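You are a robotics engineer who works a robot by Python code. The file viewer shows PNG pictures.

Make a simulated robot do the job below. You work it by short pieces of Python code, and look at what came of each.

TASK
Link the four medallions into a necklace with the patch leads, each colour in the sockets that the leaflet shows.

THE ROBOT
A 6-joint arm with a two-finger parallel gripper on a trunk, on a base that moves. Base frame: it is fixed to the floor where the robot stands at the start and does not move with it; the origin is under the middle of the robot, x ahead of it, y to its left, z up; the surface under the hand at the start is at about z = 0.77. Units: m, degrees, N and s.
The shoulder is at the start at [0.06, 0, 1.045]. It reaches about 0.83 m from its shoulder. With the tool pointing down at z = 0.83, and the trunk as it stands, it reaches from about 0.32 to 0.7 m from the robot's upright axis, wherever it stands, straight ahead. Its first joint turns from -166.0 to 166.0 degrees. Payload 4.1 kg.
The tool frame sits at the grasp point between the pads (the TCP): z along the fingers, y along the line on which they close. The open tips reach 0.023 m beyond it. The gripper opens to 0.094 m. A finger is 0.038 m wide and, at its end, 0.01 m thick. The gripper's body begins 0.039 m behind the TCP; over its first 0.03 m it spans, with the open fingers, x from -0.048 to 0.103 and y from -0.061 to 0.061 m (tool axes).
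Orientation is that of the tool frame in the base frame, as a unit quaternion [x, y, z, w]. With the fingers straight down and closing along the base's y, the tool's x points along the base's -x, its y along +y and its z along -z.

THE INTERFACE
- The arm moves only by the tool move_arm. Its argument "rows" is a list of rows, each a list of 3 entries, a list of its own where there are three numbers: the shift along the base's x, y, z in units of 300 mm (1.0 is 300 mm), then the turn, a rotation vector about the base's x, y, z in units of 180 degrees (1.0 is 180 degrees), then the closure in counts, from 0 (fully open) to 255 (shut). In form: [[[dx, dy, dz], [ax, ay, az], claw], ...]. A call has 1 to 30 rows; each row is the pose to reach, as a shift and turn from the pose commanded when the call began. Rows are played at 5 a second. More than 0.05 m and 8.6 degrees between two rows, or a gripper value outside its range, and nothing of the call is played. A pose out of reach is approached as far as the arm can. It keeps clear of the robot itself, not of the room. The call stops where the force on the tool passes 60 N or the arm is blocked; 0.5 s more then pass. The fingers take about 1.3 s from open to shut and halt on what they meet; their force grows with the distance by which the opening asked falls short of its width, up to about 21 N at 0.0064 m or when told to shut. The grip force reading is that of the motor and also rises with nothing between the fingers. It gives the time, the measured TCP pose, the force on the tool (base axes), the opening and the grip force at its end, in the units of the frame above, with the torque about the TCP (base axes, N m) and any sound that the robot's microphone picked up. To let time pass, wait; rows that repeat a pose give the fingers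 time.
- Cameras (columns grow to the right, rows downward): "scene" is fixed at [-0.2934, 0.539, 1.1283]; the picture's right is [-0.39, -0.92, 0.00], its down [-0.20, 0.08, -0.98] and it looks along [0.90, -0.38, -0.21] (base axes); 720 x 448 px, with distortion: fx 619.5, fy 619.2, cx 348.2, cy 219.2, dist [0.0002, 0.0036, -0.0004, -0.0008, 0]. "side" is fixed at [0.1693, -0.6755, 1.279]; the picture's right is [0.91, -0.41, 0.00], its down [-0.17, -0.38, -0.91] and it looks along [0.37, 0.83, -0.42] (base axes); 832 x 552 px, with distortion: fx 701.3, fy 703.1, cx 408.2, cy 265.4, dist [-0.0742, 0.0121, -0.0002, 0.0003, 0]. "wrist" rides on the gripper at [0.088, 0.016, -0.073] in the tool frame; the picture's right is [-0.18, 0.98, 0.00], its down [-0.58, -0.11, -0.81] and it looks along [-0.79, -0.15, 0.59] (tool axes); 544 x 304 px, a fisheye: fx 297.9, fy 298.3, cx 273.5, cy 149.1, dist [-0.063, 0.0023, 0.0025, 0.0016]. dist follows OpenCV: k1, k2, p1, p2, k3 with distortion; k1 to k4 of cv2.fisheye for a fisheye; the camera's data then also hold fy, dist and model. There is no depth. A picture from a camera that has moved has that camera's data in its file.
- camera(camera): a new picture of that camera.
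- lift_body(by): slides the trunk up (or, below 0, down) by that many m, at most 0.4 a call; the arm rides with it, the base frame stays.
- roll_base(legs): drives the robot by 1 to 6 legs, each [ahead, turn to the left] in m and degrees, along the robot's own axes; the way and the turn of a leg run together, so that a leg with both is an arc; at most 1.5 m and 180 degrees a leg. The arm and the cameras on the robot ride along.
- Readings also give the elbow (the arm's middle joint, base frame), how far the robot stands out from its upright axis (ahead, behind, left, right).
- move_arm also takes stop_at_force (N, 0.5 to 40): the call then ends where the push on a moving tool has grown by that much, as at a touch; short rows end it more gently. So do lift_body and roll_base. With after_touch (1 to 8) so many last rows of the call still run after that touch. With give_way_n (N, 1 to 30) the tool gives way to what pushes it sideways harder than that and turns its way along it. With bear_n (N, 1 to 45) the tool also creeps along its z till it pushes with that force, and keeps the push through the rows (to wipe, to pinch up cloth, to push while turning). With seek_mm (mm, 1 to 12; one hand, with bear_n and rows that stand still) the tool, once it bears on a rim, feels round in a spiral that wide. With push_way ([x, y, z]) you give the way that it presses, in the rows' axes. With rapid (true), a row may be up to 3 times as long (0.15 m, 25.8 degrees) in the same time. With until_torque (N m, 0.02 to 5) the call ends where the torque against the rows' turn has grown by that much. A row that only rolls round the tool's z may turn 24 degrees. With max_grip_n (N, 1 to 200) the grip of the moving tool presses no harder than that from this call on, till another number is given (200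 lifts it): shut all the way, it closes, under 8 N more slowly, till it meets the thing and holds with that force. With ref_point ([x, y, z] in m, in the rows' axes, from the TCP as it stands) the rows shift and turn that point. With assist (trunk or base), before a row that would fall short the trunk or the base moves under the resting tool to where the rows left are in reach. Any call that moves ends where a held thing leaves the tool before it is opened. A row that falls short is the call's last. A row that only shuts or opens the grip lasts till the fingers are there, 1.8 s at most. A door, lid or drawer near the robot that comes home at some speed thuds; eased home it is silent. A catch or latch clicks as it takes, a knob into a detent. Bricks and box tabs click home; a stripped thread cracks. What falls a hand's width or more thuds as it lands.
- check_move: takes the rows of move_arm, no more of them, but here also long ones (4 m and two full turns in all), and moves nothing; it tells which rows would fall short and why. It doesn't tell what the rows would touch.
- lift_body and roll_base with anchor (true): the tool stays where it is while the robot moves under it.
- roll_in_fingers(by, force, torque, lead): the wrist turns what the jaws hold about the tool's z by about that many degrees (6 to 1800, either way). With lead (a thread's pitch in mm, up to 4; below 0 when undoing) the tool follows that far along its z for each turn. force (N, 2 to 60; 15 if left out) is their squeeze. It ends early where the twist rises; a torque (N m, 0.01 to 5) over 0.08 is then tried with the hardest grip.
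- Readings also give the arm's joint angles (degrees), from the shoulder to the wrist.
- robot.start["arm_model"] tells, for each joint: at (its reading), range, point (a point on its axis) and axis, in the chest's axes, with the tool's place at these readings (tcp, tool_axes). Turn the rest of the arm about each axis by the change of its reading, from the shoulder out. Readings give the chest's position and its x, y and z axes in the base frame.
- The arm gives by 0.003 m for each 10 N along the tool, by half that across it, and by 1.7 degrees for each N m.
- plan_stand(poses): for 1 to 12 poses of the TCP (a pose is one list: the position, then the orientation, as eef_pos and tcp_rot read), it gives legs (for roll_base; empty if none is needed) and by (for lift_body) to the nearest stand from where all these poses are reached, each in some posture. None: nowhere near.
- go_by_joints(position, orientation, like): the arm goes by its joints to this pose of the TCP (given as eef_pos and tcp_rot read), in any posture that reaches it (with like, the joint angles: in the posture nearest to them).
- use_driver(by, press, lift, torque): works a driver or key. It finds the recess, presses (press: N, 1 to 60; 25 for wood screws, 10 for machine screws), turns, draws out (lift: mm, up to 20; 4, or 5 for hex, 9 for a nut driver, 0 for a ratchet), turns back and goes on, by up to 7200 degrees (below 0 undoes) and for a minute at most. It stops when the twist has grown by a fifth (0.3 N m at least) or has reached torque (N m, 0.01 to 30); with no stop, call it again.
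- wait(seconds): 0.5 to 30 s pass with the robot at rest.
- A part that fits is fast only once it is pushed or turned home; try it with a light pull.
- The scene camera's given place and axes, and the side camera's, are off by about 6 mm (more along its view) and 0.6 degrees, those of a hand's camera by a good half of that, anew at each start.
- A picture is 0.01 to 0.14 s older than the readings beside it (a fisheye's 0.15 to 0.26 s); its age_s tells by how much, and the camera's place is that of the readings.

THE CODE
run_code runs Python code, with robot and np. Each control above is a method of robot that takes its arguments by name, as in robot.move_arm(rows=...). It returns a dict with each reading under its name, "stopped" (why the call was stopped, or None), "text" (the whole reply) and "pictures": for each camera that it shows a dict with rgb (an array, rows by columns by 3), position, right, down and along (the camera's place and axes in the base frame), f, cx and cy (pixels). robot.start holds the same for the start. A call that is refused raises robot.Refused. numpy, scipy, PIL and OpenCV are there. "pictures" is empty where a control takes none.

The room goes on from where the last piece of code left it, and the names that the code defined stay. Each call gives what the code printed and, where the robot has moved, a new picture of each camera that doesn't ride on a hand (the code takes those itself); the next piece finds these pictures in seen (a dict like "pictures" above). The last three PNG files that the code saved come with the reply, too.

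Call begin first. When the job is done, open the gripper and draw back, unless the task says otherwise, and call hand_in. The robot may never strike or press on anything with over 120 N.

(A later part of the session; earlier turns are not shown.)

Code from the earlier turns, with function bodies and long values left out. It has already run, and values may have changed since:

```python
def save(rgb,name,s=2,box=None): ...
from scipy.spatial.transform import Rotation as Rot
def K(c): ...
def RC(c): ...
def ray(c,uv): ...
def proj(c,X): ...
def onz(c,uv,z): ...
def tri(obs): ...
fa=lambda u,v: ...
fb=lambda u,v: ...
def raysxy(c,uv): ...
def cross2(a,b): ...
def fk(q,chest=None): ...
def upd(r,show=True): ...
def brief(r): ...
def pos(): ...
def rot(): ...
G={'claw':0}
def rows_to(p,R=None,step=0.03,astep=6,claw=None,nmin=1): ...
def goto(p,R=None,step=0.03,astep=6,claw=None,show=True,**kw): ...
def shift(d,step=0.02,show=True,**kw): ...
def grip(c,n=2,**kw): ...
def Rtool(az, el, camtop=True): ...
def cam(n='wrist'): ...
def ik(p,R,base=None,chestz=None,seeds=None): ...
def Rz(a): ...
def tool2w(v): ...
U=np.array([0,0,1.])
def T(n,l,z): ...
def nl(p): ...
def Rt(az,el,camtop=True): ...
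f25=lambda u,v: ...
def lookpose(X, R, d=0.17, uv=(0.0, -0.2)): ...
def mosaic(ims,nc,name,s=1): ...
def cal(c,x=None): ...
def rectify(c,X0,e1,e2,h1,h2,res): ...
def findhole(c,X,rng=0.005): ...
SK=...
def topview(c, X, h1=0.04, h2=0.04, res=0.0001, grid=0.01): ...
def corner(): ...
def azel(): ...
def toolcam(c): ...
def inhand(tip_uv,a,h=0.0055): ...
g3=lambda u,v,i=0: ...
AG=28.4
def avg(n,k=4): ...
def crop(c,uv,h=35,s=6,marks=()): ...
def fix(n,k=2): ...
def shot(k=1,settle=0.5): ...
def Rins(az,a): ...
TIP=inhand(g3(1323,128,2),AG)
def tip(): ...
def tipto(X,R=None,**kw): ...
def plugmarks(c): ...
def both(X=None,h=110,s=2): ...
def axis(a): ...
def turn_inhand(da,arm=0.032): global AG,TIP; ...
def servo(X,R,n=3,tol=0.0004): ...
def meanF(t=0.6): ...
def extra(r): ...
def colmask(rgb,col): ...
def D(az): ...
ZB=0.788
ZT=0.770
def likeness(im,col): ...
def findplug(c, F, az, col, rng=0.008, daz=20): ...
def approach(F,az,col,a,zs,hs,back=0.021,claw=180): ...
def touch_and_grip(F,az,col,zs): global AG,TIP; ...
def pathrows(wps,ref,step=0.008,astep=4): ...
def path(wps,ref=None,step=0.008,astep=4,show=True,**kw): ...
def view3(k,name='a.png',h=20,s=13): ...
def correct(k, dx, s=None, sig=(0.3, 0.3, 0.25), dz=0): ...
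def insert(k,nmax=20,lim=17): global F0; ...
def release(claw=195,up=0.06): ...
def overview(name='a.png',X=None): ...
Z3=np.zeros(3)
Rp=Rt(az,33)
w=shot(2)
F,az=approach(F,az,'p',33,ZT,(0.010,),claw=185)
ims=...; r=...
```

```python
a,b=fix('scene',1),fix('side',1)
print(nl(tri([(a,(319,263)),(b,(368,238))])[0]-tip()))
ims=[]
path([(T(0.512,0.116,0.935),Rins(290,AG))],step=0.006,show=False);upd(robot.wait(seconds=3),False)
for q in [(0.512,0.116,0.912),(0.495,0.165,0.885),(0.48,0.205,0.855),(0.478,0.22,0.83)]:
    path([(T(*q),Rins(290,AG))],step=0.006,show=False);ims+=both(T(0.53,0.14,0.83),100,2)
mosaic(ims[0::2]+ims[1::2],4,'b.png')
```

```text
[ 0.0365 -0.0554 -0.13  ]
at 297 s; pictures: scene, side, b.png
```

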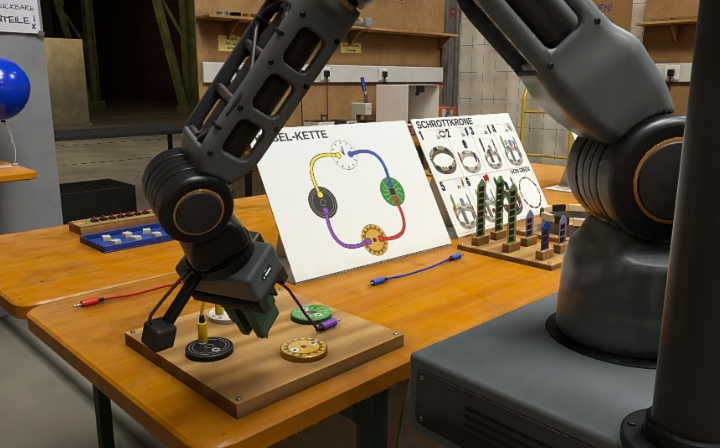

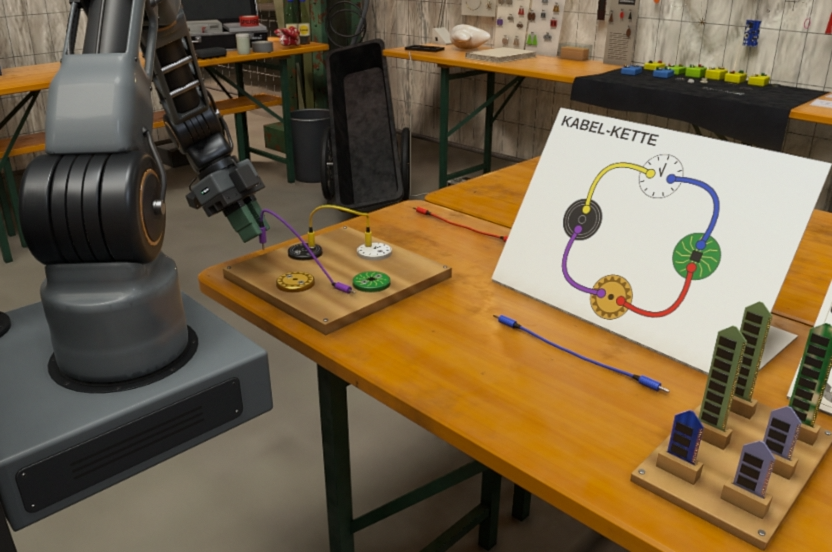

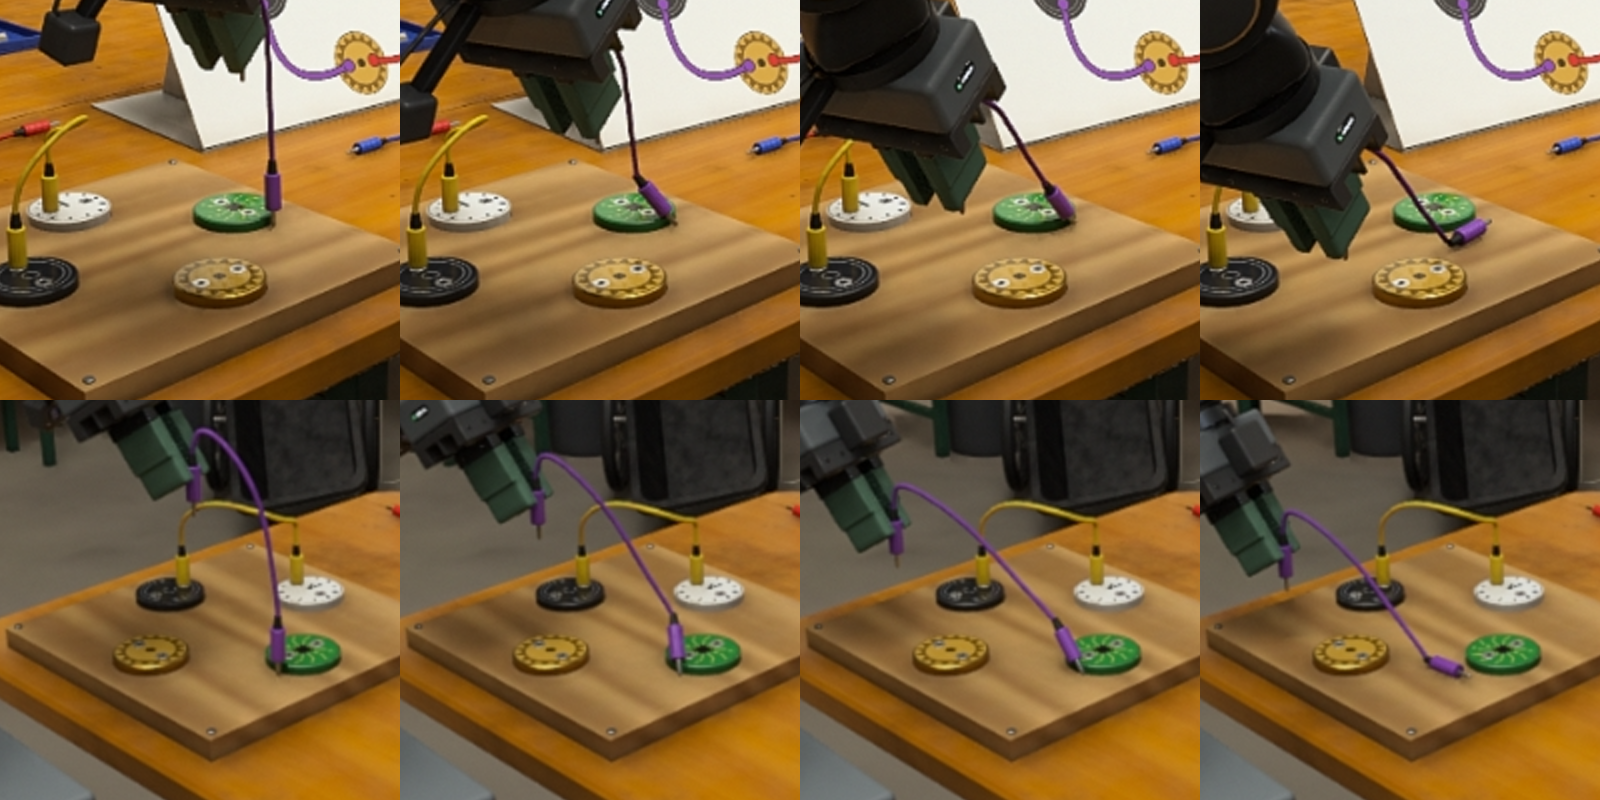

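```python
path([(T(0.53,0.245,0.825),Rins(315,AG))],step=0.006,astep=3,stop_at_force=4)
w=shot()
path([(SK['bN']+U*0.010,Rins(315,AG))],step=0.004,stop_at_force=4,show=False);w=shot()
path([(SK['bN']+U*0.003,Rins(315,AG))],step=0.003,stop_at_force=3,show=False)
view3('bN')
mosaic(both(T(0.54,0.17,0.83),100,4),2,'b.png')
```

```text
t 299.9 pos [0.3963, 0.4188, 0.8655] F [0.7, -0.2, -0.1] T [0.02, 0.0, -0.06] w 0.0108 gf 21.1 q [-49.4, 36.5, 0.0, 108.1, -46.1, 48.6, 129.4] stop None
   > joints allow a turn about the tool's z of: [40.0, -300.0]
tip-socket by readings [-0.2 -0.4  3.1] [-44.81  57.06  -0.06]
at 305 s; pictures: scene, side, a.png, b.png
```

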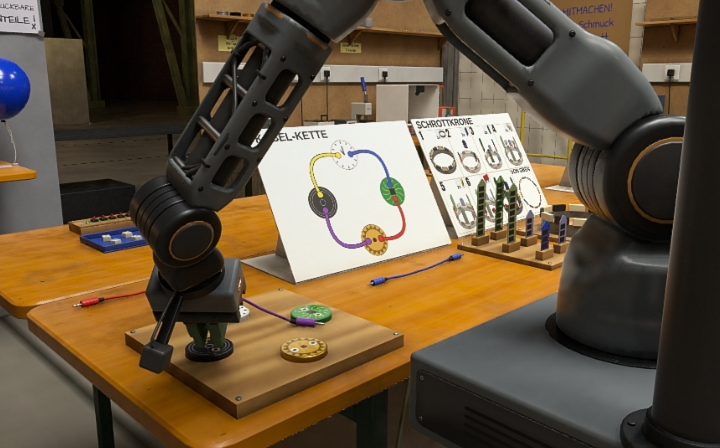

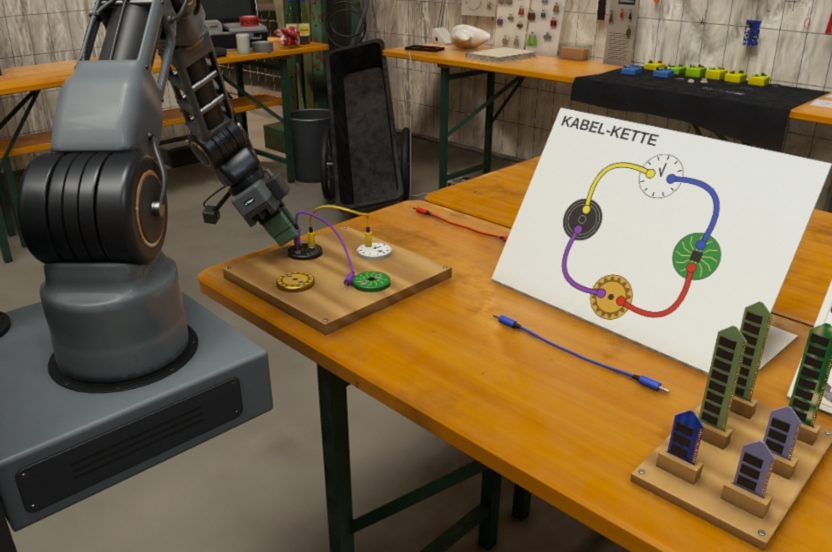

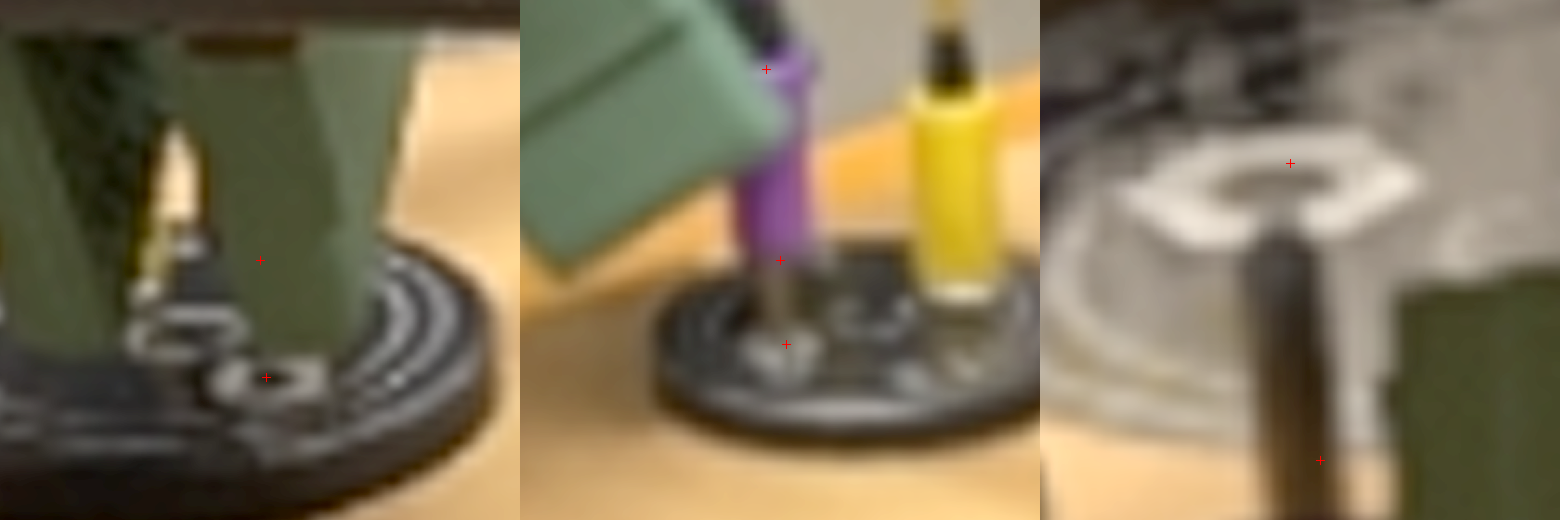

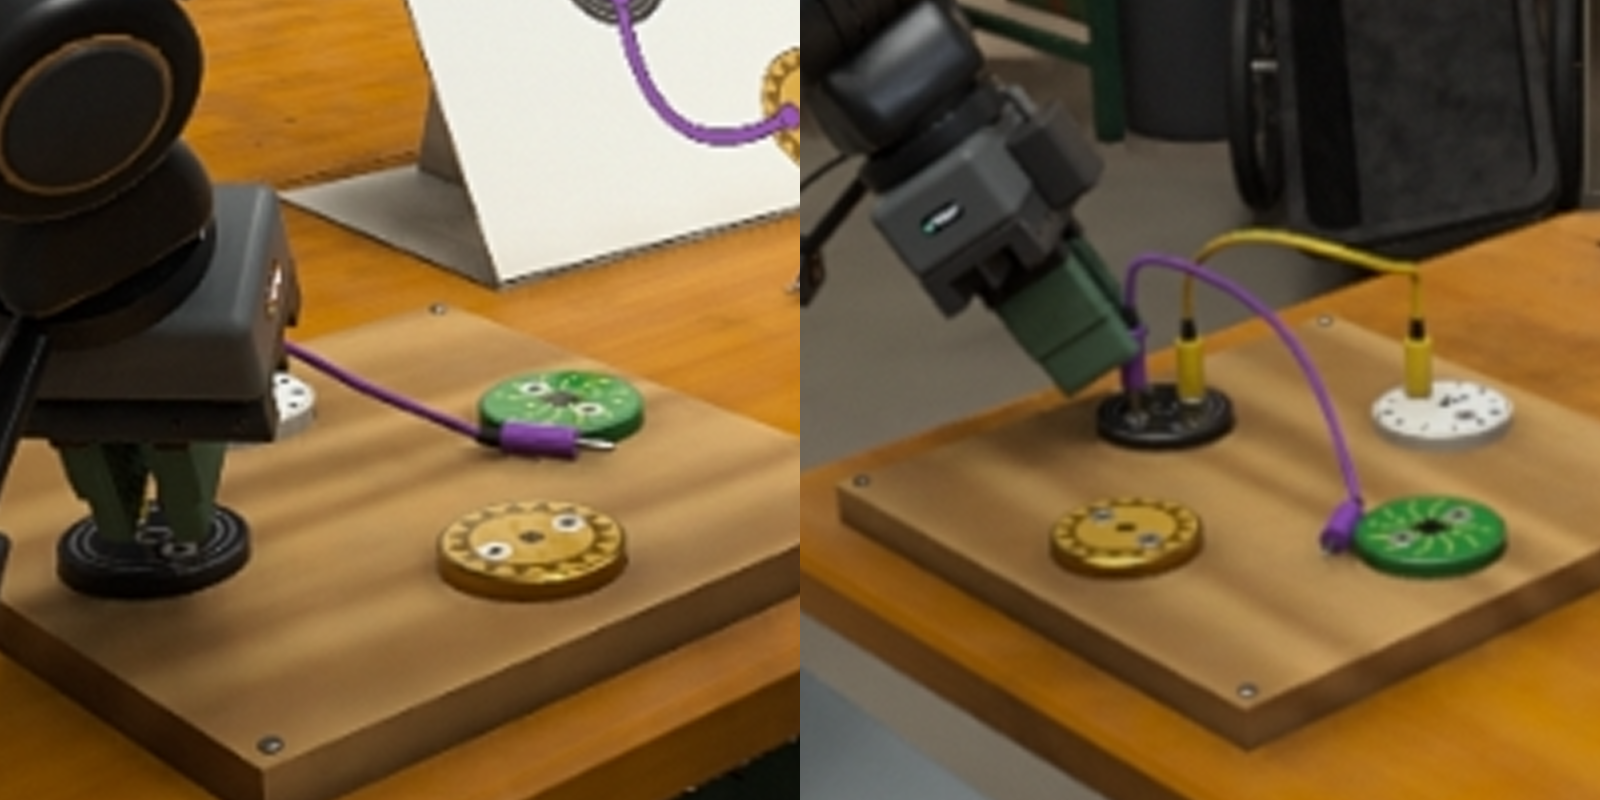

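```python
turn_inhand(2.5)
def turn_about_tip(da,d=Z3):
    # tilt the tool by da more (plug upright again), about the tip, relative move
    R=rot();rv=R[:,1]*np.radians(-da)
    Rn=Rot.from_rotvec(rv).as_matrix()@R
    dp=R@TIP-Rn@TIP+d
    upd(robot.move_arm(rows=[[list(dp*f/0.3),list(rv*f/np.pi),G['claw']] for f in (1/3,2/3,1)]),False)
turn_about_tip(2.5)
view3('bN')
correct('bN',(None,7,0))
view3('bN','b.png')
```

```text
tip-socket by readings [-0.4  2.   2. ] [-44.79  54.53   0.09]
shift mm [ 0.5908 -0.7626] res [-0.  0.]
tip-socket by readings [0.  1.1 2.3] [-44.81  54.45   0.04]
at 307 s; pictures: scene, side, a.png, b.png
```

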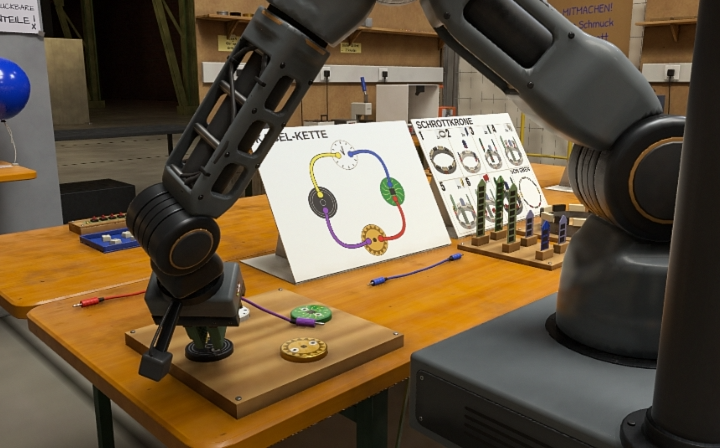

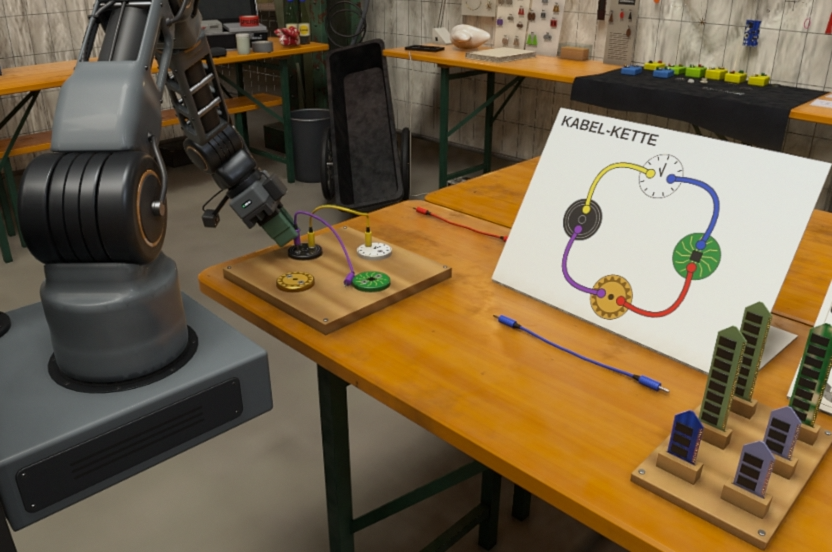

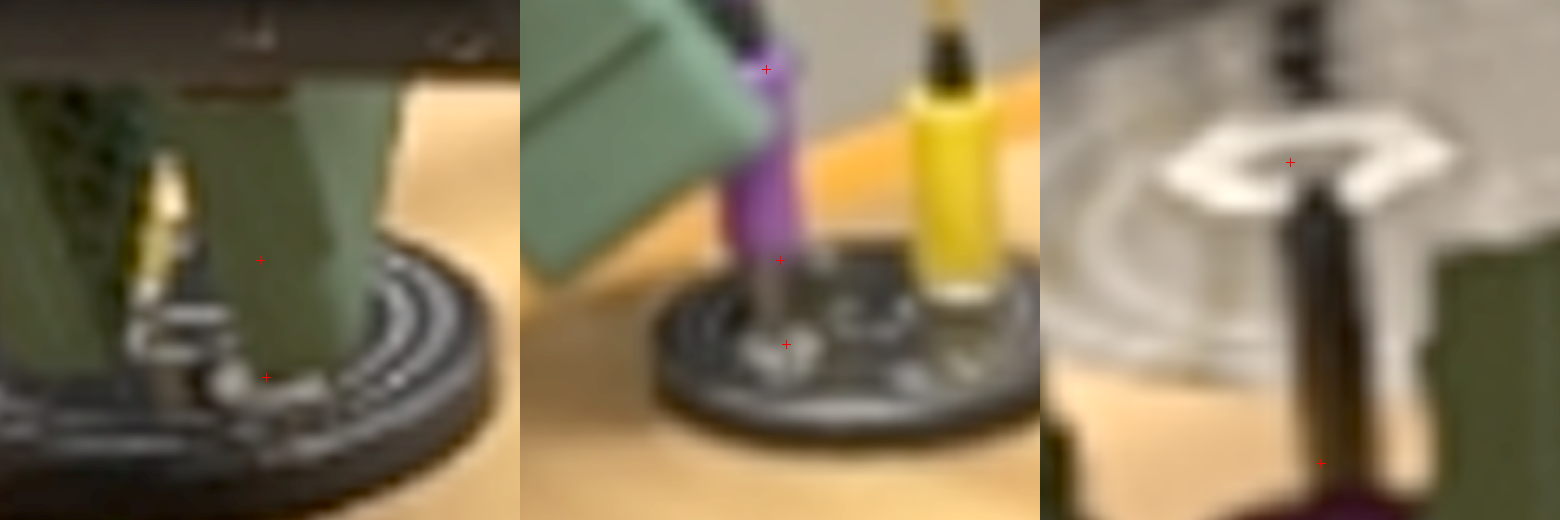

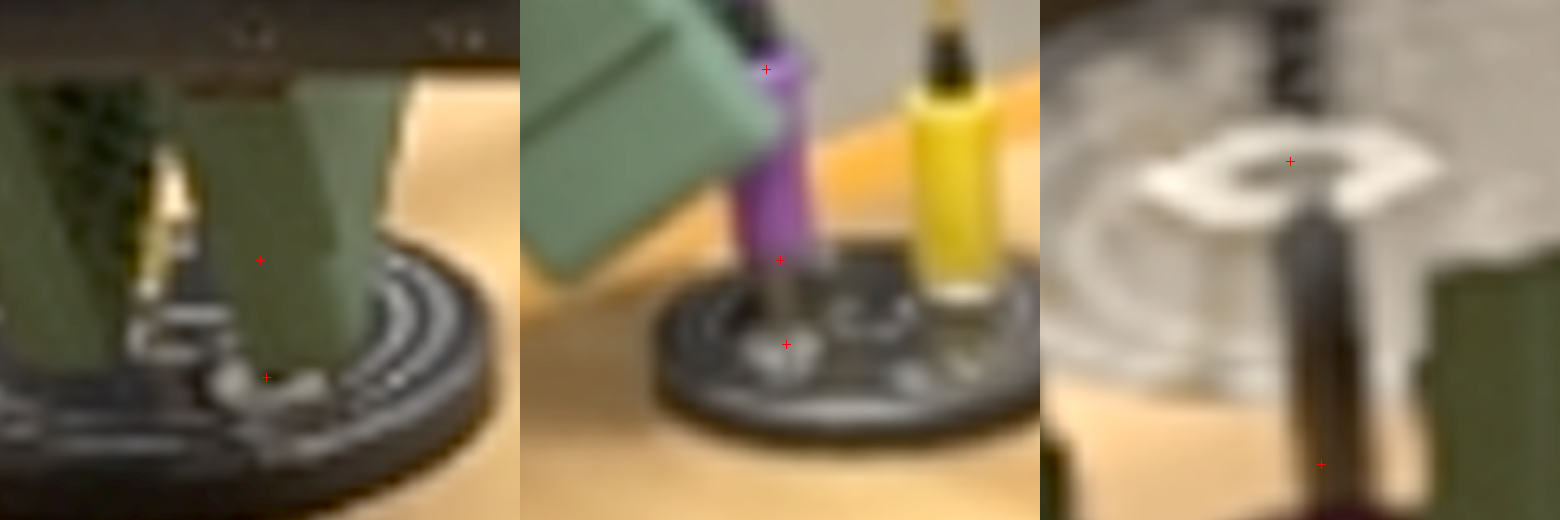

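```python
correct('bN',(None,1,-18))
ok=insert('bN');print(ok)
view3('bN')
```

```text
shift mm [-0.307  -0.6932] res [-0.  0.]
0 cmd 0.5 z 1.7 [0.3 0.1 0.1] []
1 cmd -0.8 z 0.0 [-0.4 -0.   0.5] []
2 cmd -2.1 z -1.1 [0.5 0.3 0.9] []
3 cmd -3.4 z -1.4 [ 0.1 -0.4  2.3] []
4 cmd -4.7 z -2.8 [ 0.2 -1.3  3.8] []
5 cmd -6.0 z -4.5 [ 0.5 -0.7  3.4] []
6 cmd -7.3 z -5.9 [ 0.2 -0.7  3.1] []
7 cmd -8.6 z -5.6 [-0.1 -0.9  3.9] []
8 cmd -9.9 z -7.1 [ 0.2 -1.5  5.7] []
9 cmd -11.2 z -7.4 [ 0.  -2.   7.8] []
10 cmd -12.5 z -6.9 [-0.2 -2.  10. ] []
11 cmd -13.8 z -8.5 [-0.  -2.3 12.9] []
12 cmd -15.1 z -10.0 [ 0.3 -2.   9.9] []
13 cmd -16.4 z -11.0 [ 0.3 -1.8 10.3] ['heard: snap']
True
tip-socket by readings [ -1.3  -0.6 -12. ] [-44.72  54.08   0.21]
at 326 s; pictures: scene, side, a.png
```

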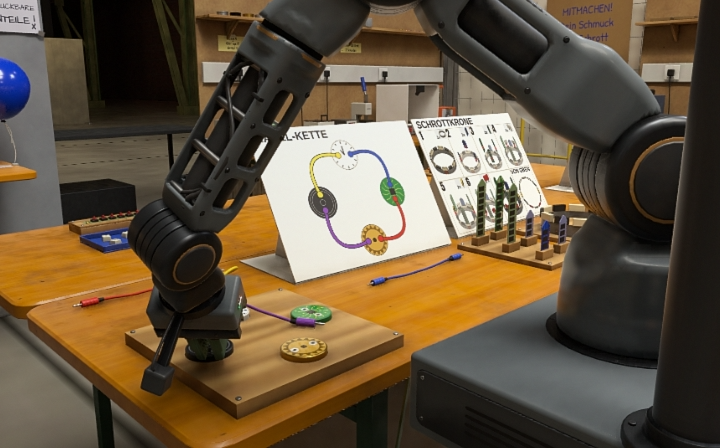

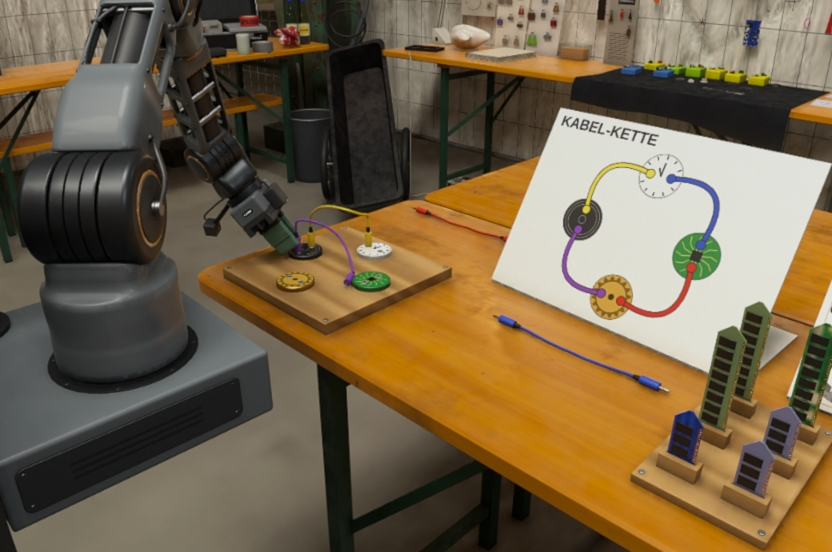

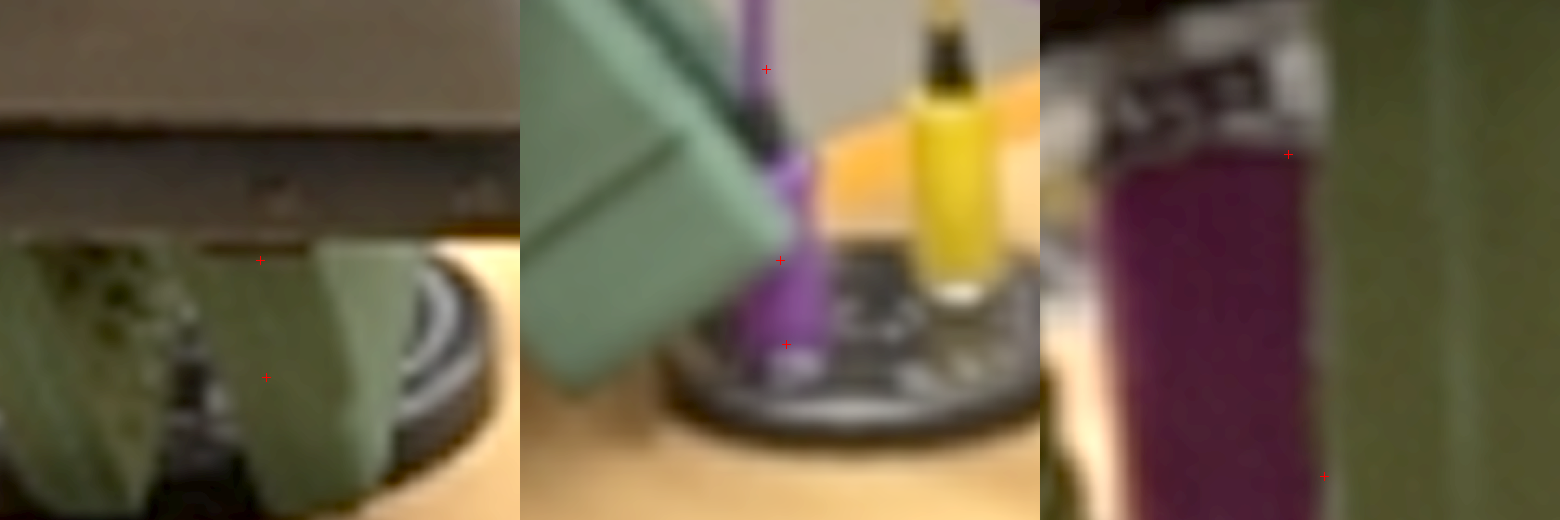

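```python
release(up=0.09)
path([(T(0.53,0.2,0.96),Rt(-50,95,False))],Z3,step=0.02,astep=6,show=False)
G['claw']=0
R=Rt(-50,112,False)
path([(lookpose(T(0.54,0.12,0.79),R,0.26,(0,-0.15)),R)],Z3,step=0.02,astep=6);w=shot(2)
save(w['rgb'],'a.png',2)
mosaic([topview(w,T(0.54,0.12,ZB+0.0055),0.1,0.08,0.0002,0.02)],1,'b.png')
overview('c.png')
```

```text
[ 0.6 -1.4  8.2] [] [ 0.7 -1.   5.6] [] [ 0.1 -0.5  3.5] [] [0.5 0.1 0.6] [] t 330.8 pos [0.4217, 0.4248, 0.8245] F [0.3, 0.3, -0.6] T [0.02, 0.0, -0.02] w 0.0218 gf 0.1 q [-47.4, 44.7, 0.0, 103.5, -52.5, 46.9, 134.1] stop None
   > mean force: [0.12, 0.31, 0.27]
   > joints allow a turn about the tool's z of: [30.0, -300.0]
t 334.0 pos [0.4036, 0.4331, 0.9385] F [-0.8, 0.4, -0.6] T [0.02, 0.02, 0.03] w 0.0218 gf 0.0 q [-49.8, 30.0, 0.0, 104.0, -43.3, 57.5, 122.0] stop None
   > joints allow a turn about the tool's z of: [50.0, -290.0]
t 337.0 pos [0.4363, 0.3317, 0.9284] F [0.7, 0.1, 0.3] T [0.0, -0.01, -0.01] w 0.0895 gf 0.8 q [-16.5, 24.6, 0.0, 110.9, 23.6, 56.3, 50.8] stop None
   > joints allow a turn about the tool's z of: [120.0, -220.0]
at 337 s; pictures: scene, side, a.png, b.png, c.png
```

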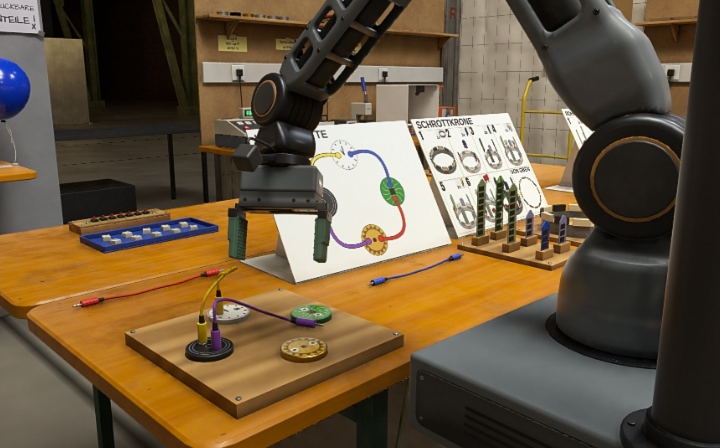

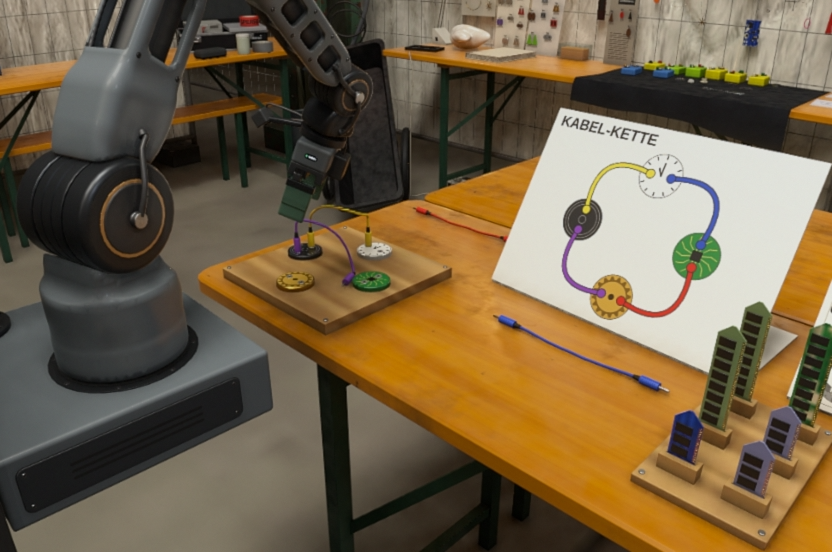

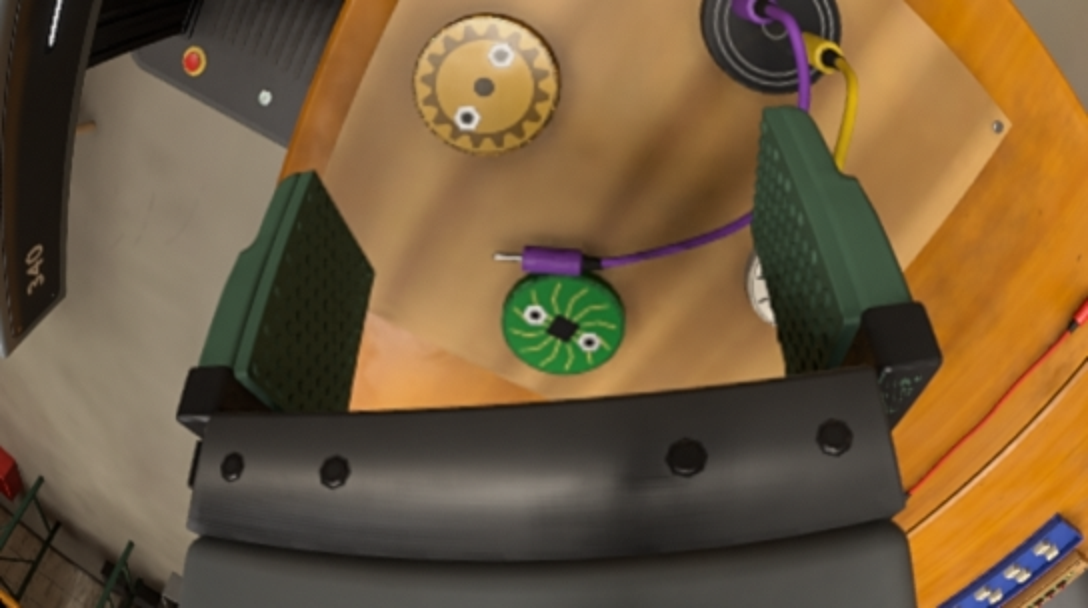

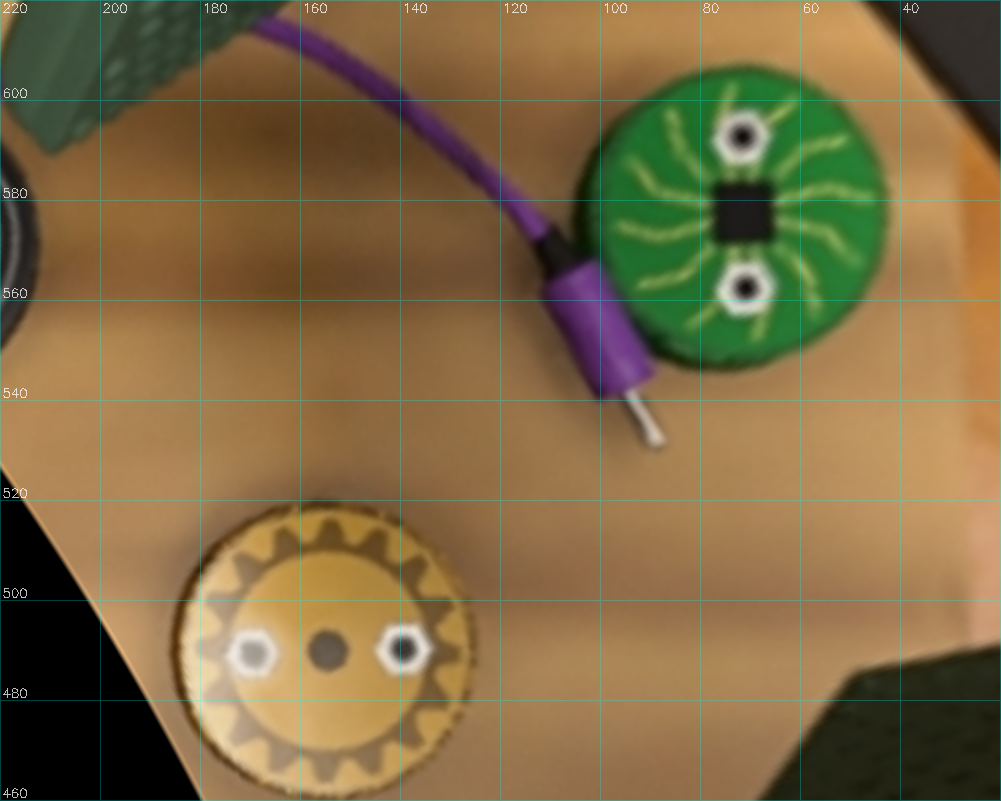

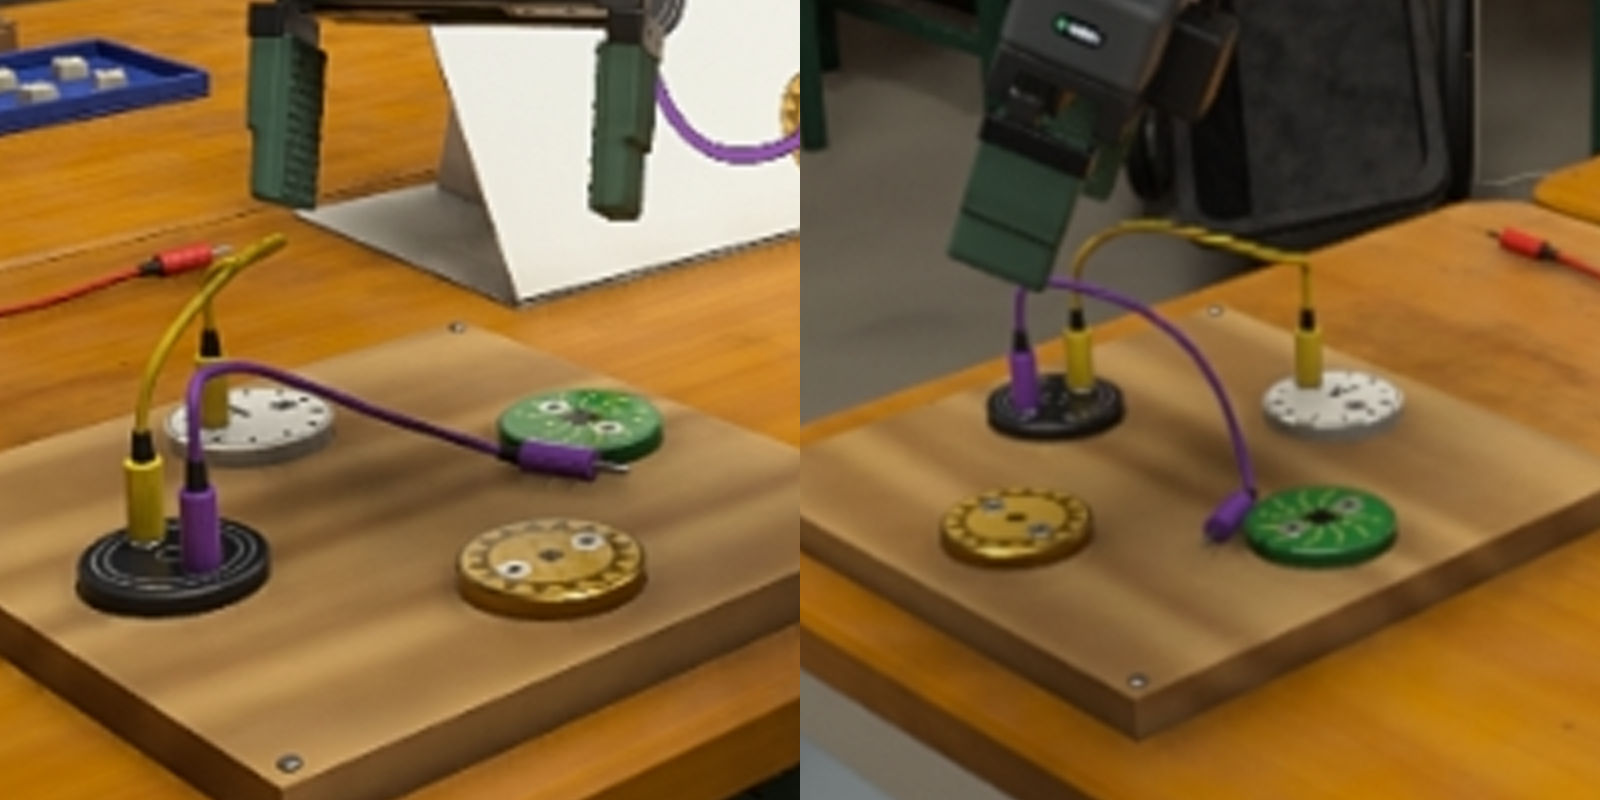

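```python
F,az,im=findplug(w,T(0.543,0.094,ZB+0.0055),207,'p')
R=Rt(az-180,90,False)
path([(T(0.53,0.11,0.93),Rt(-10,90,False)),(F+U*0.09,R)],Z3,step=0.02,astep=6,show=False)
grip(195)
path([(F+U*0.045,R)],Z3,step=0.008,show=False);w=shot(2)
F2,az2,im2=findplug(w,F,az,'p')
print(nl(pos()))
save(w['rgb'],'a.png',2);mosaic([im,im2],2,'b.png')
overview('c.png')
```

```text
plug front [0.5425 0.0944 0.7935] az 207.0 score 0.77
t 342.6 pos [0.4789, 0.2736, 0.8825] F [0.5, 0.0, 1.0] T [-0.02, 0.02, -0.02] w 0.022 gf 0.1 q [-14.6, 25.1, 0.0, 117.7, -0.2, 37.4, -12.6] stop None
   > mean force: [-0.04, -0.27, 0.1]
   > joints allow a turn about the tool's z of: [180.0, -160.0]
plug front [0.5414 0.0941 0.7935] az 207.0 score 0.80
[0.5427 0.0929 0.8384]
at 345 s; pictures: scene, side, a.png, b.png, c.png
```

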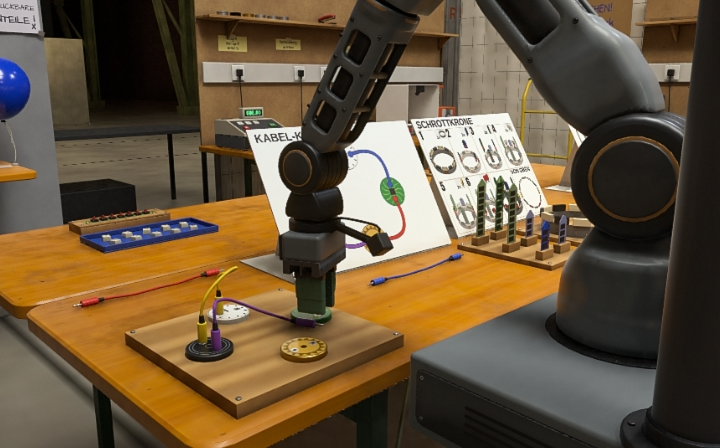

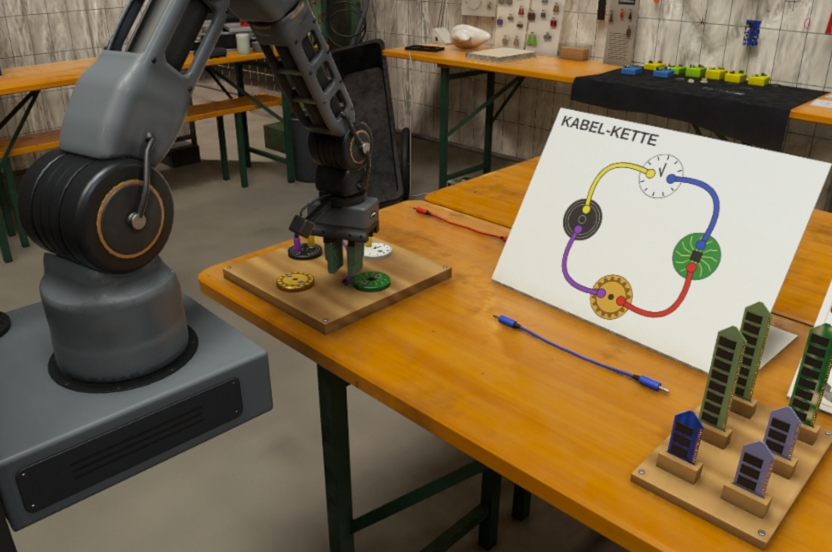

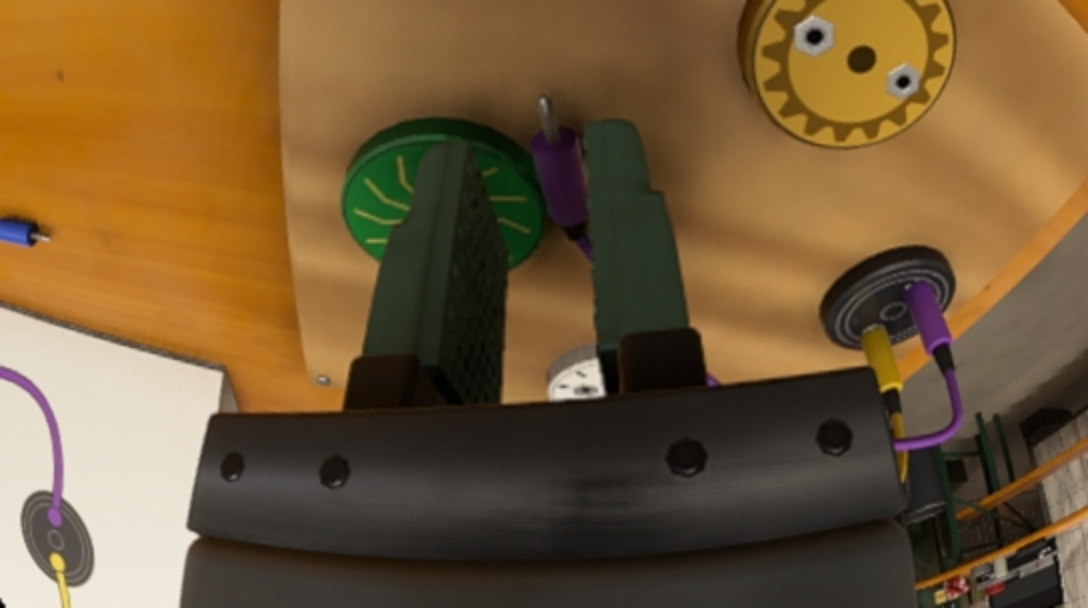

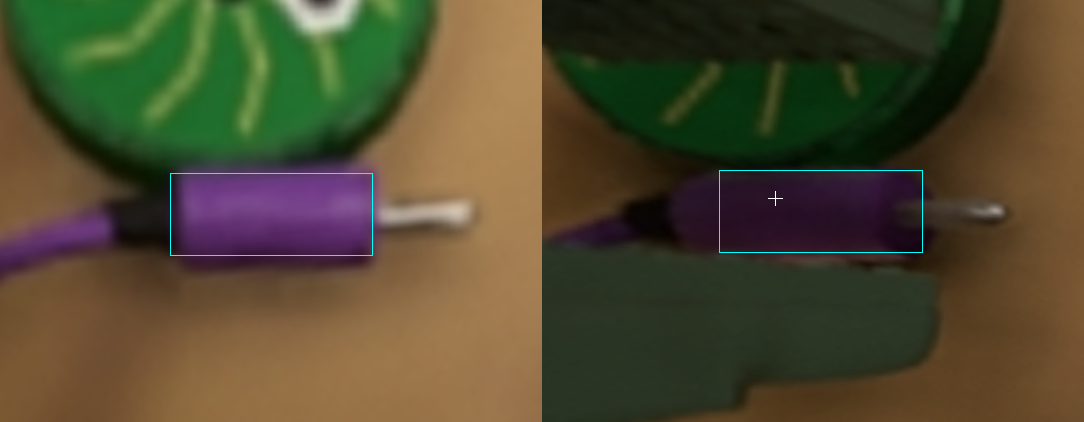

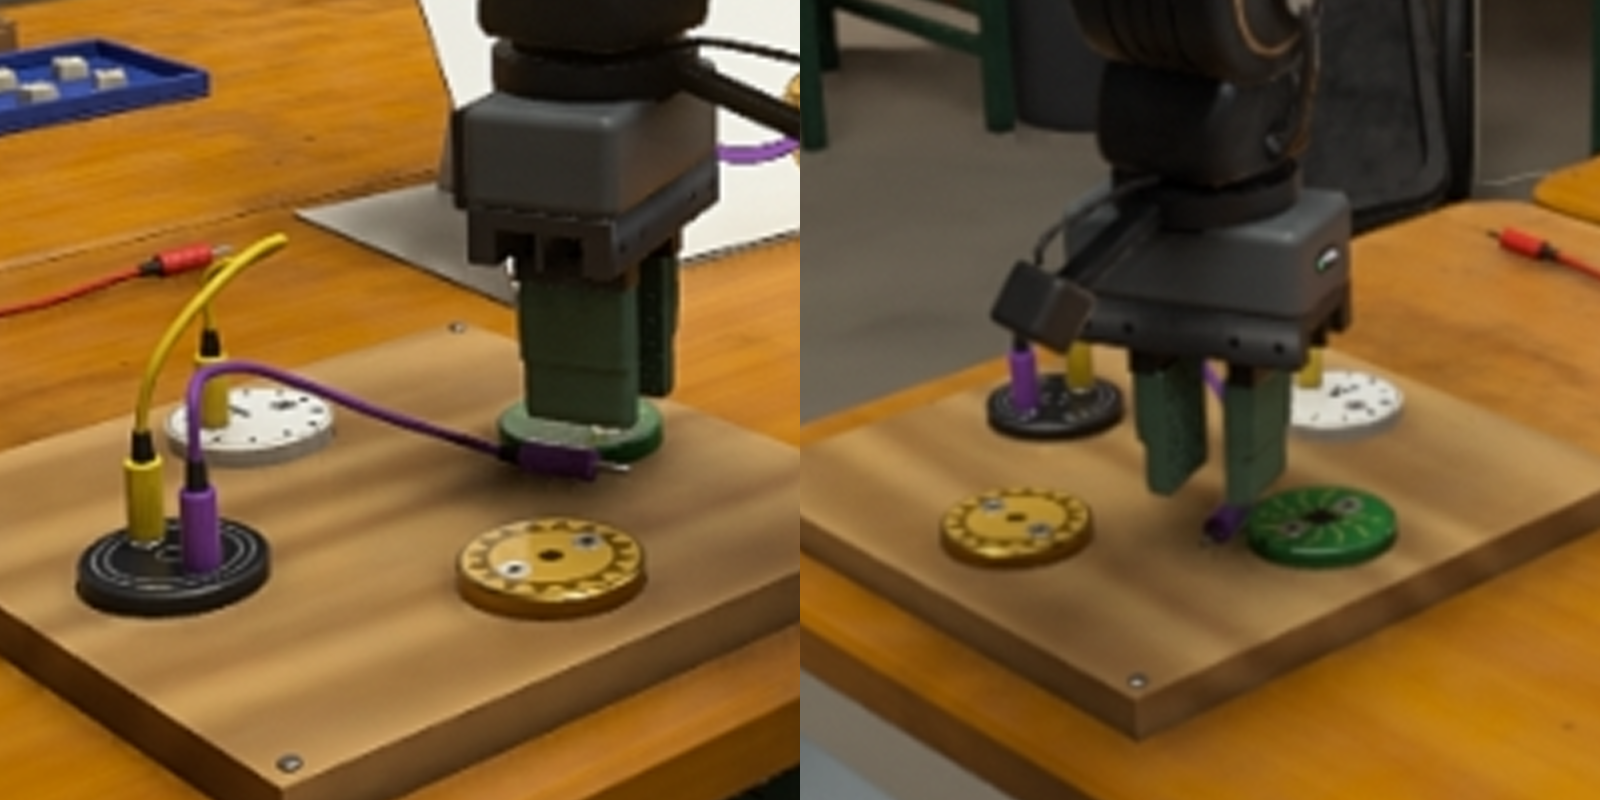

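```python
shift(-D(az)*0.007+D(az-90)*0.001+U*(-0.014),step=0.004,show=False,stop_at_force=3)
r=shift([0,0,-0.010],step=0.0006,stop_at_force=1.8,show=False);w0=shot();print(r['stopped'],pos()[2]-0.023)
shift([0,0,0.001],show=False)
r=shift(D(az-90)*0.022,step=0.002,stop_at_force=2.5);w1=shot()
mosaic([c['rgb'][0:220,150:400] for c in (w0,w1)],2,'a.png',3)
```

```text
stopped in row 12: the force on the tool changed by as much as was asked; the commanded pose now lies on the row's line, as far along as the tool got 0.7969999999999999
t 352.2 pos [0.4681, 0.2901, 0.8202] F [0.3, 0.1, -0.1] T [0.03, 0.02, -0.03] w 0.022 gf 0.1 q [-17.6, 34.4, 0.0, 117.1, -0.3, 28.7, -9.5] stop None
   > joints allow a turn about the tool's z of: [180.0, -160.0]
at 353 s; pictures: scene, side, a.png
```

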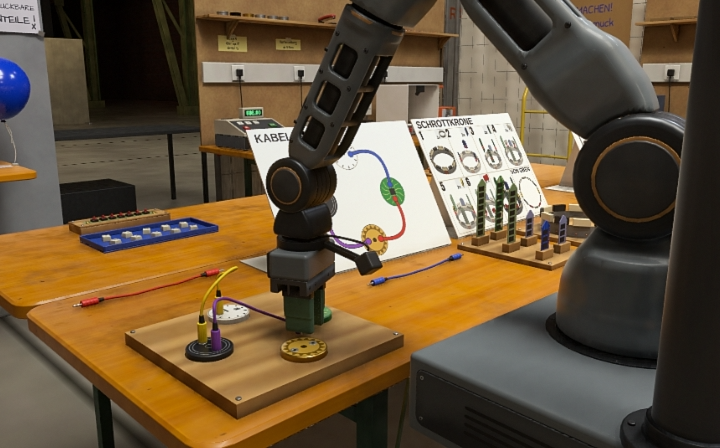

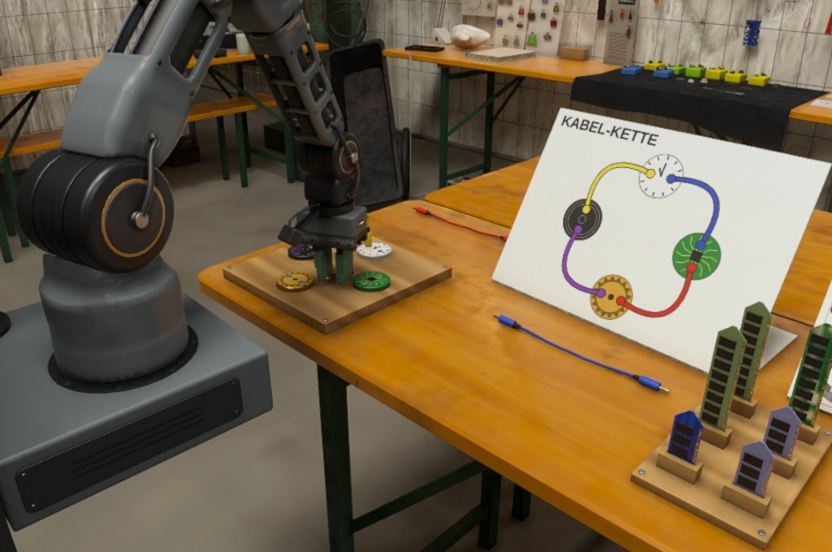

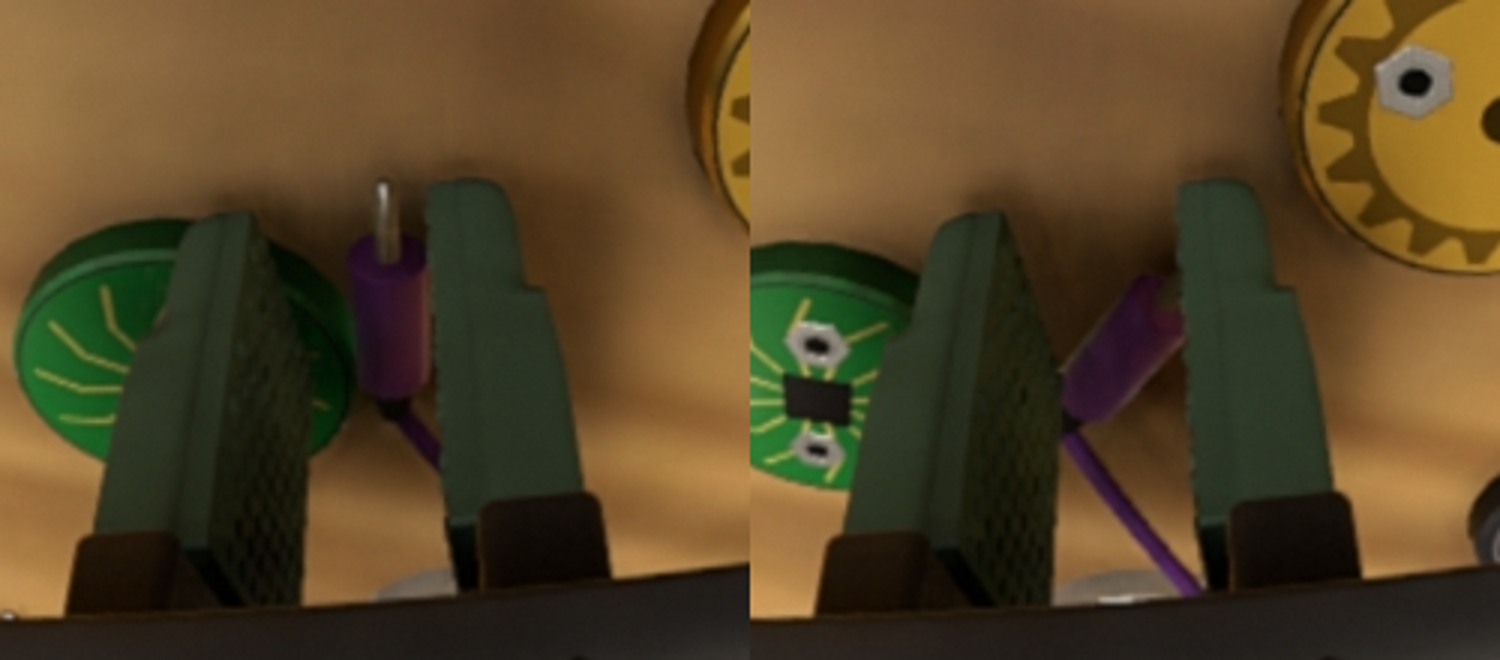

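```python
# open by 18 mm while shifting 9 mm, so the finger on the green side stays where it is
d=D(az-90)*0.009
G['claw']=146
rows=[[list(d*f/0.3),[0,0,0],int(195-49*f)] for f in (0.2,0.4,0.6,0.8,1,1,1)]
upd(robot.move_arm(rows=rows));w=shot(2)
mosaic([topview(w,T(0.54,0.12,ZB+0.0055),0.04,0.04)],1,'b.png');save(w['rgb'],'a.png',2)
print(nl(pos()))
```

```text
t 354.1 pos [0.4621, 0.2959, 0.8206] F [-0.3, 0.1, 0.0] T [0.01, 0.0, -0.01] w 0.0403 gf 0.0 q [-18.7, 34.1, 0.0, 117.6, 0.0, 28.2, -8.6] stop None
   > mean force: [-0.16, 0.24, -0.19]
   > joints allow a turn about the tool's z of: [180.0, -160.0]
[0.535  0.1235 0.8202]
at 355 s; pictures: scene, side, b.png, a.png
```

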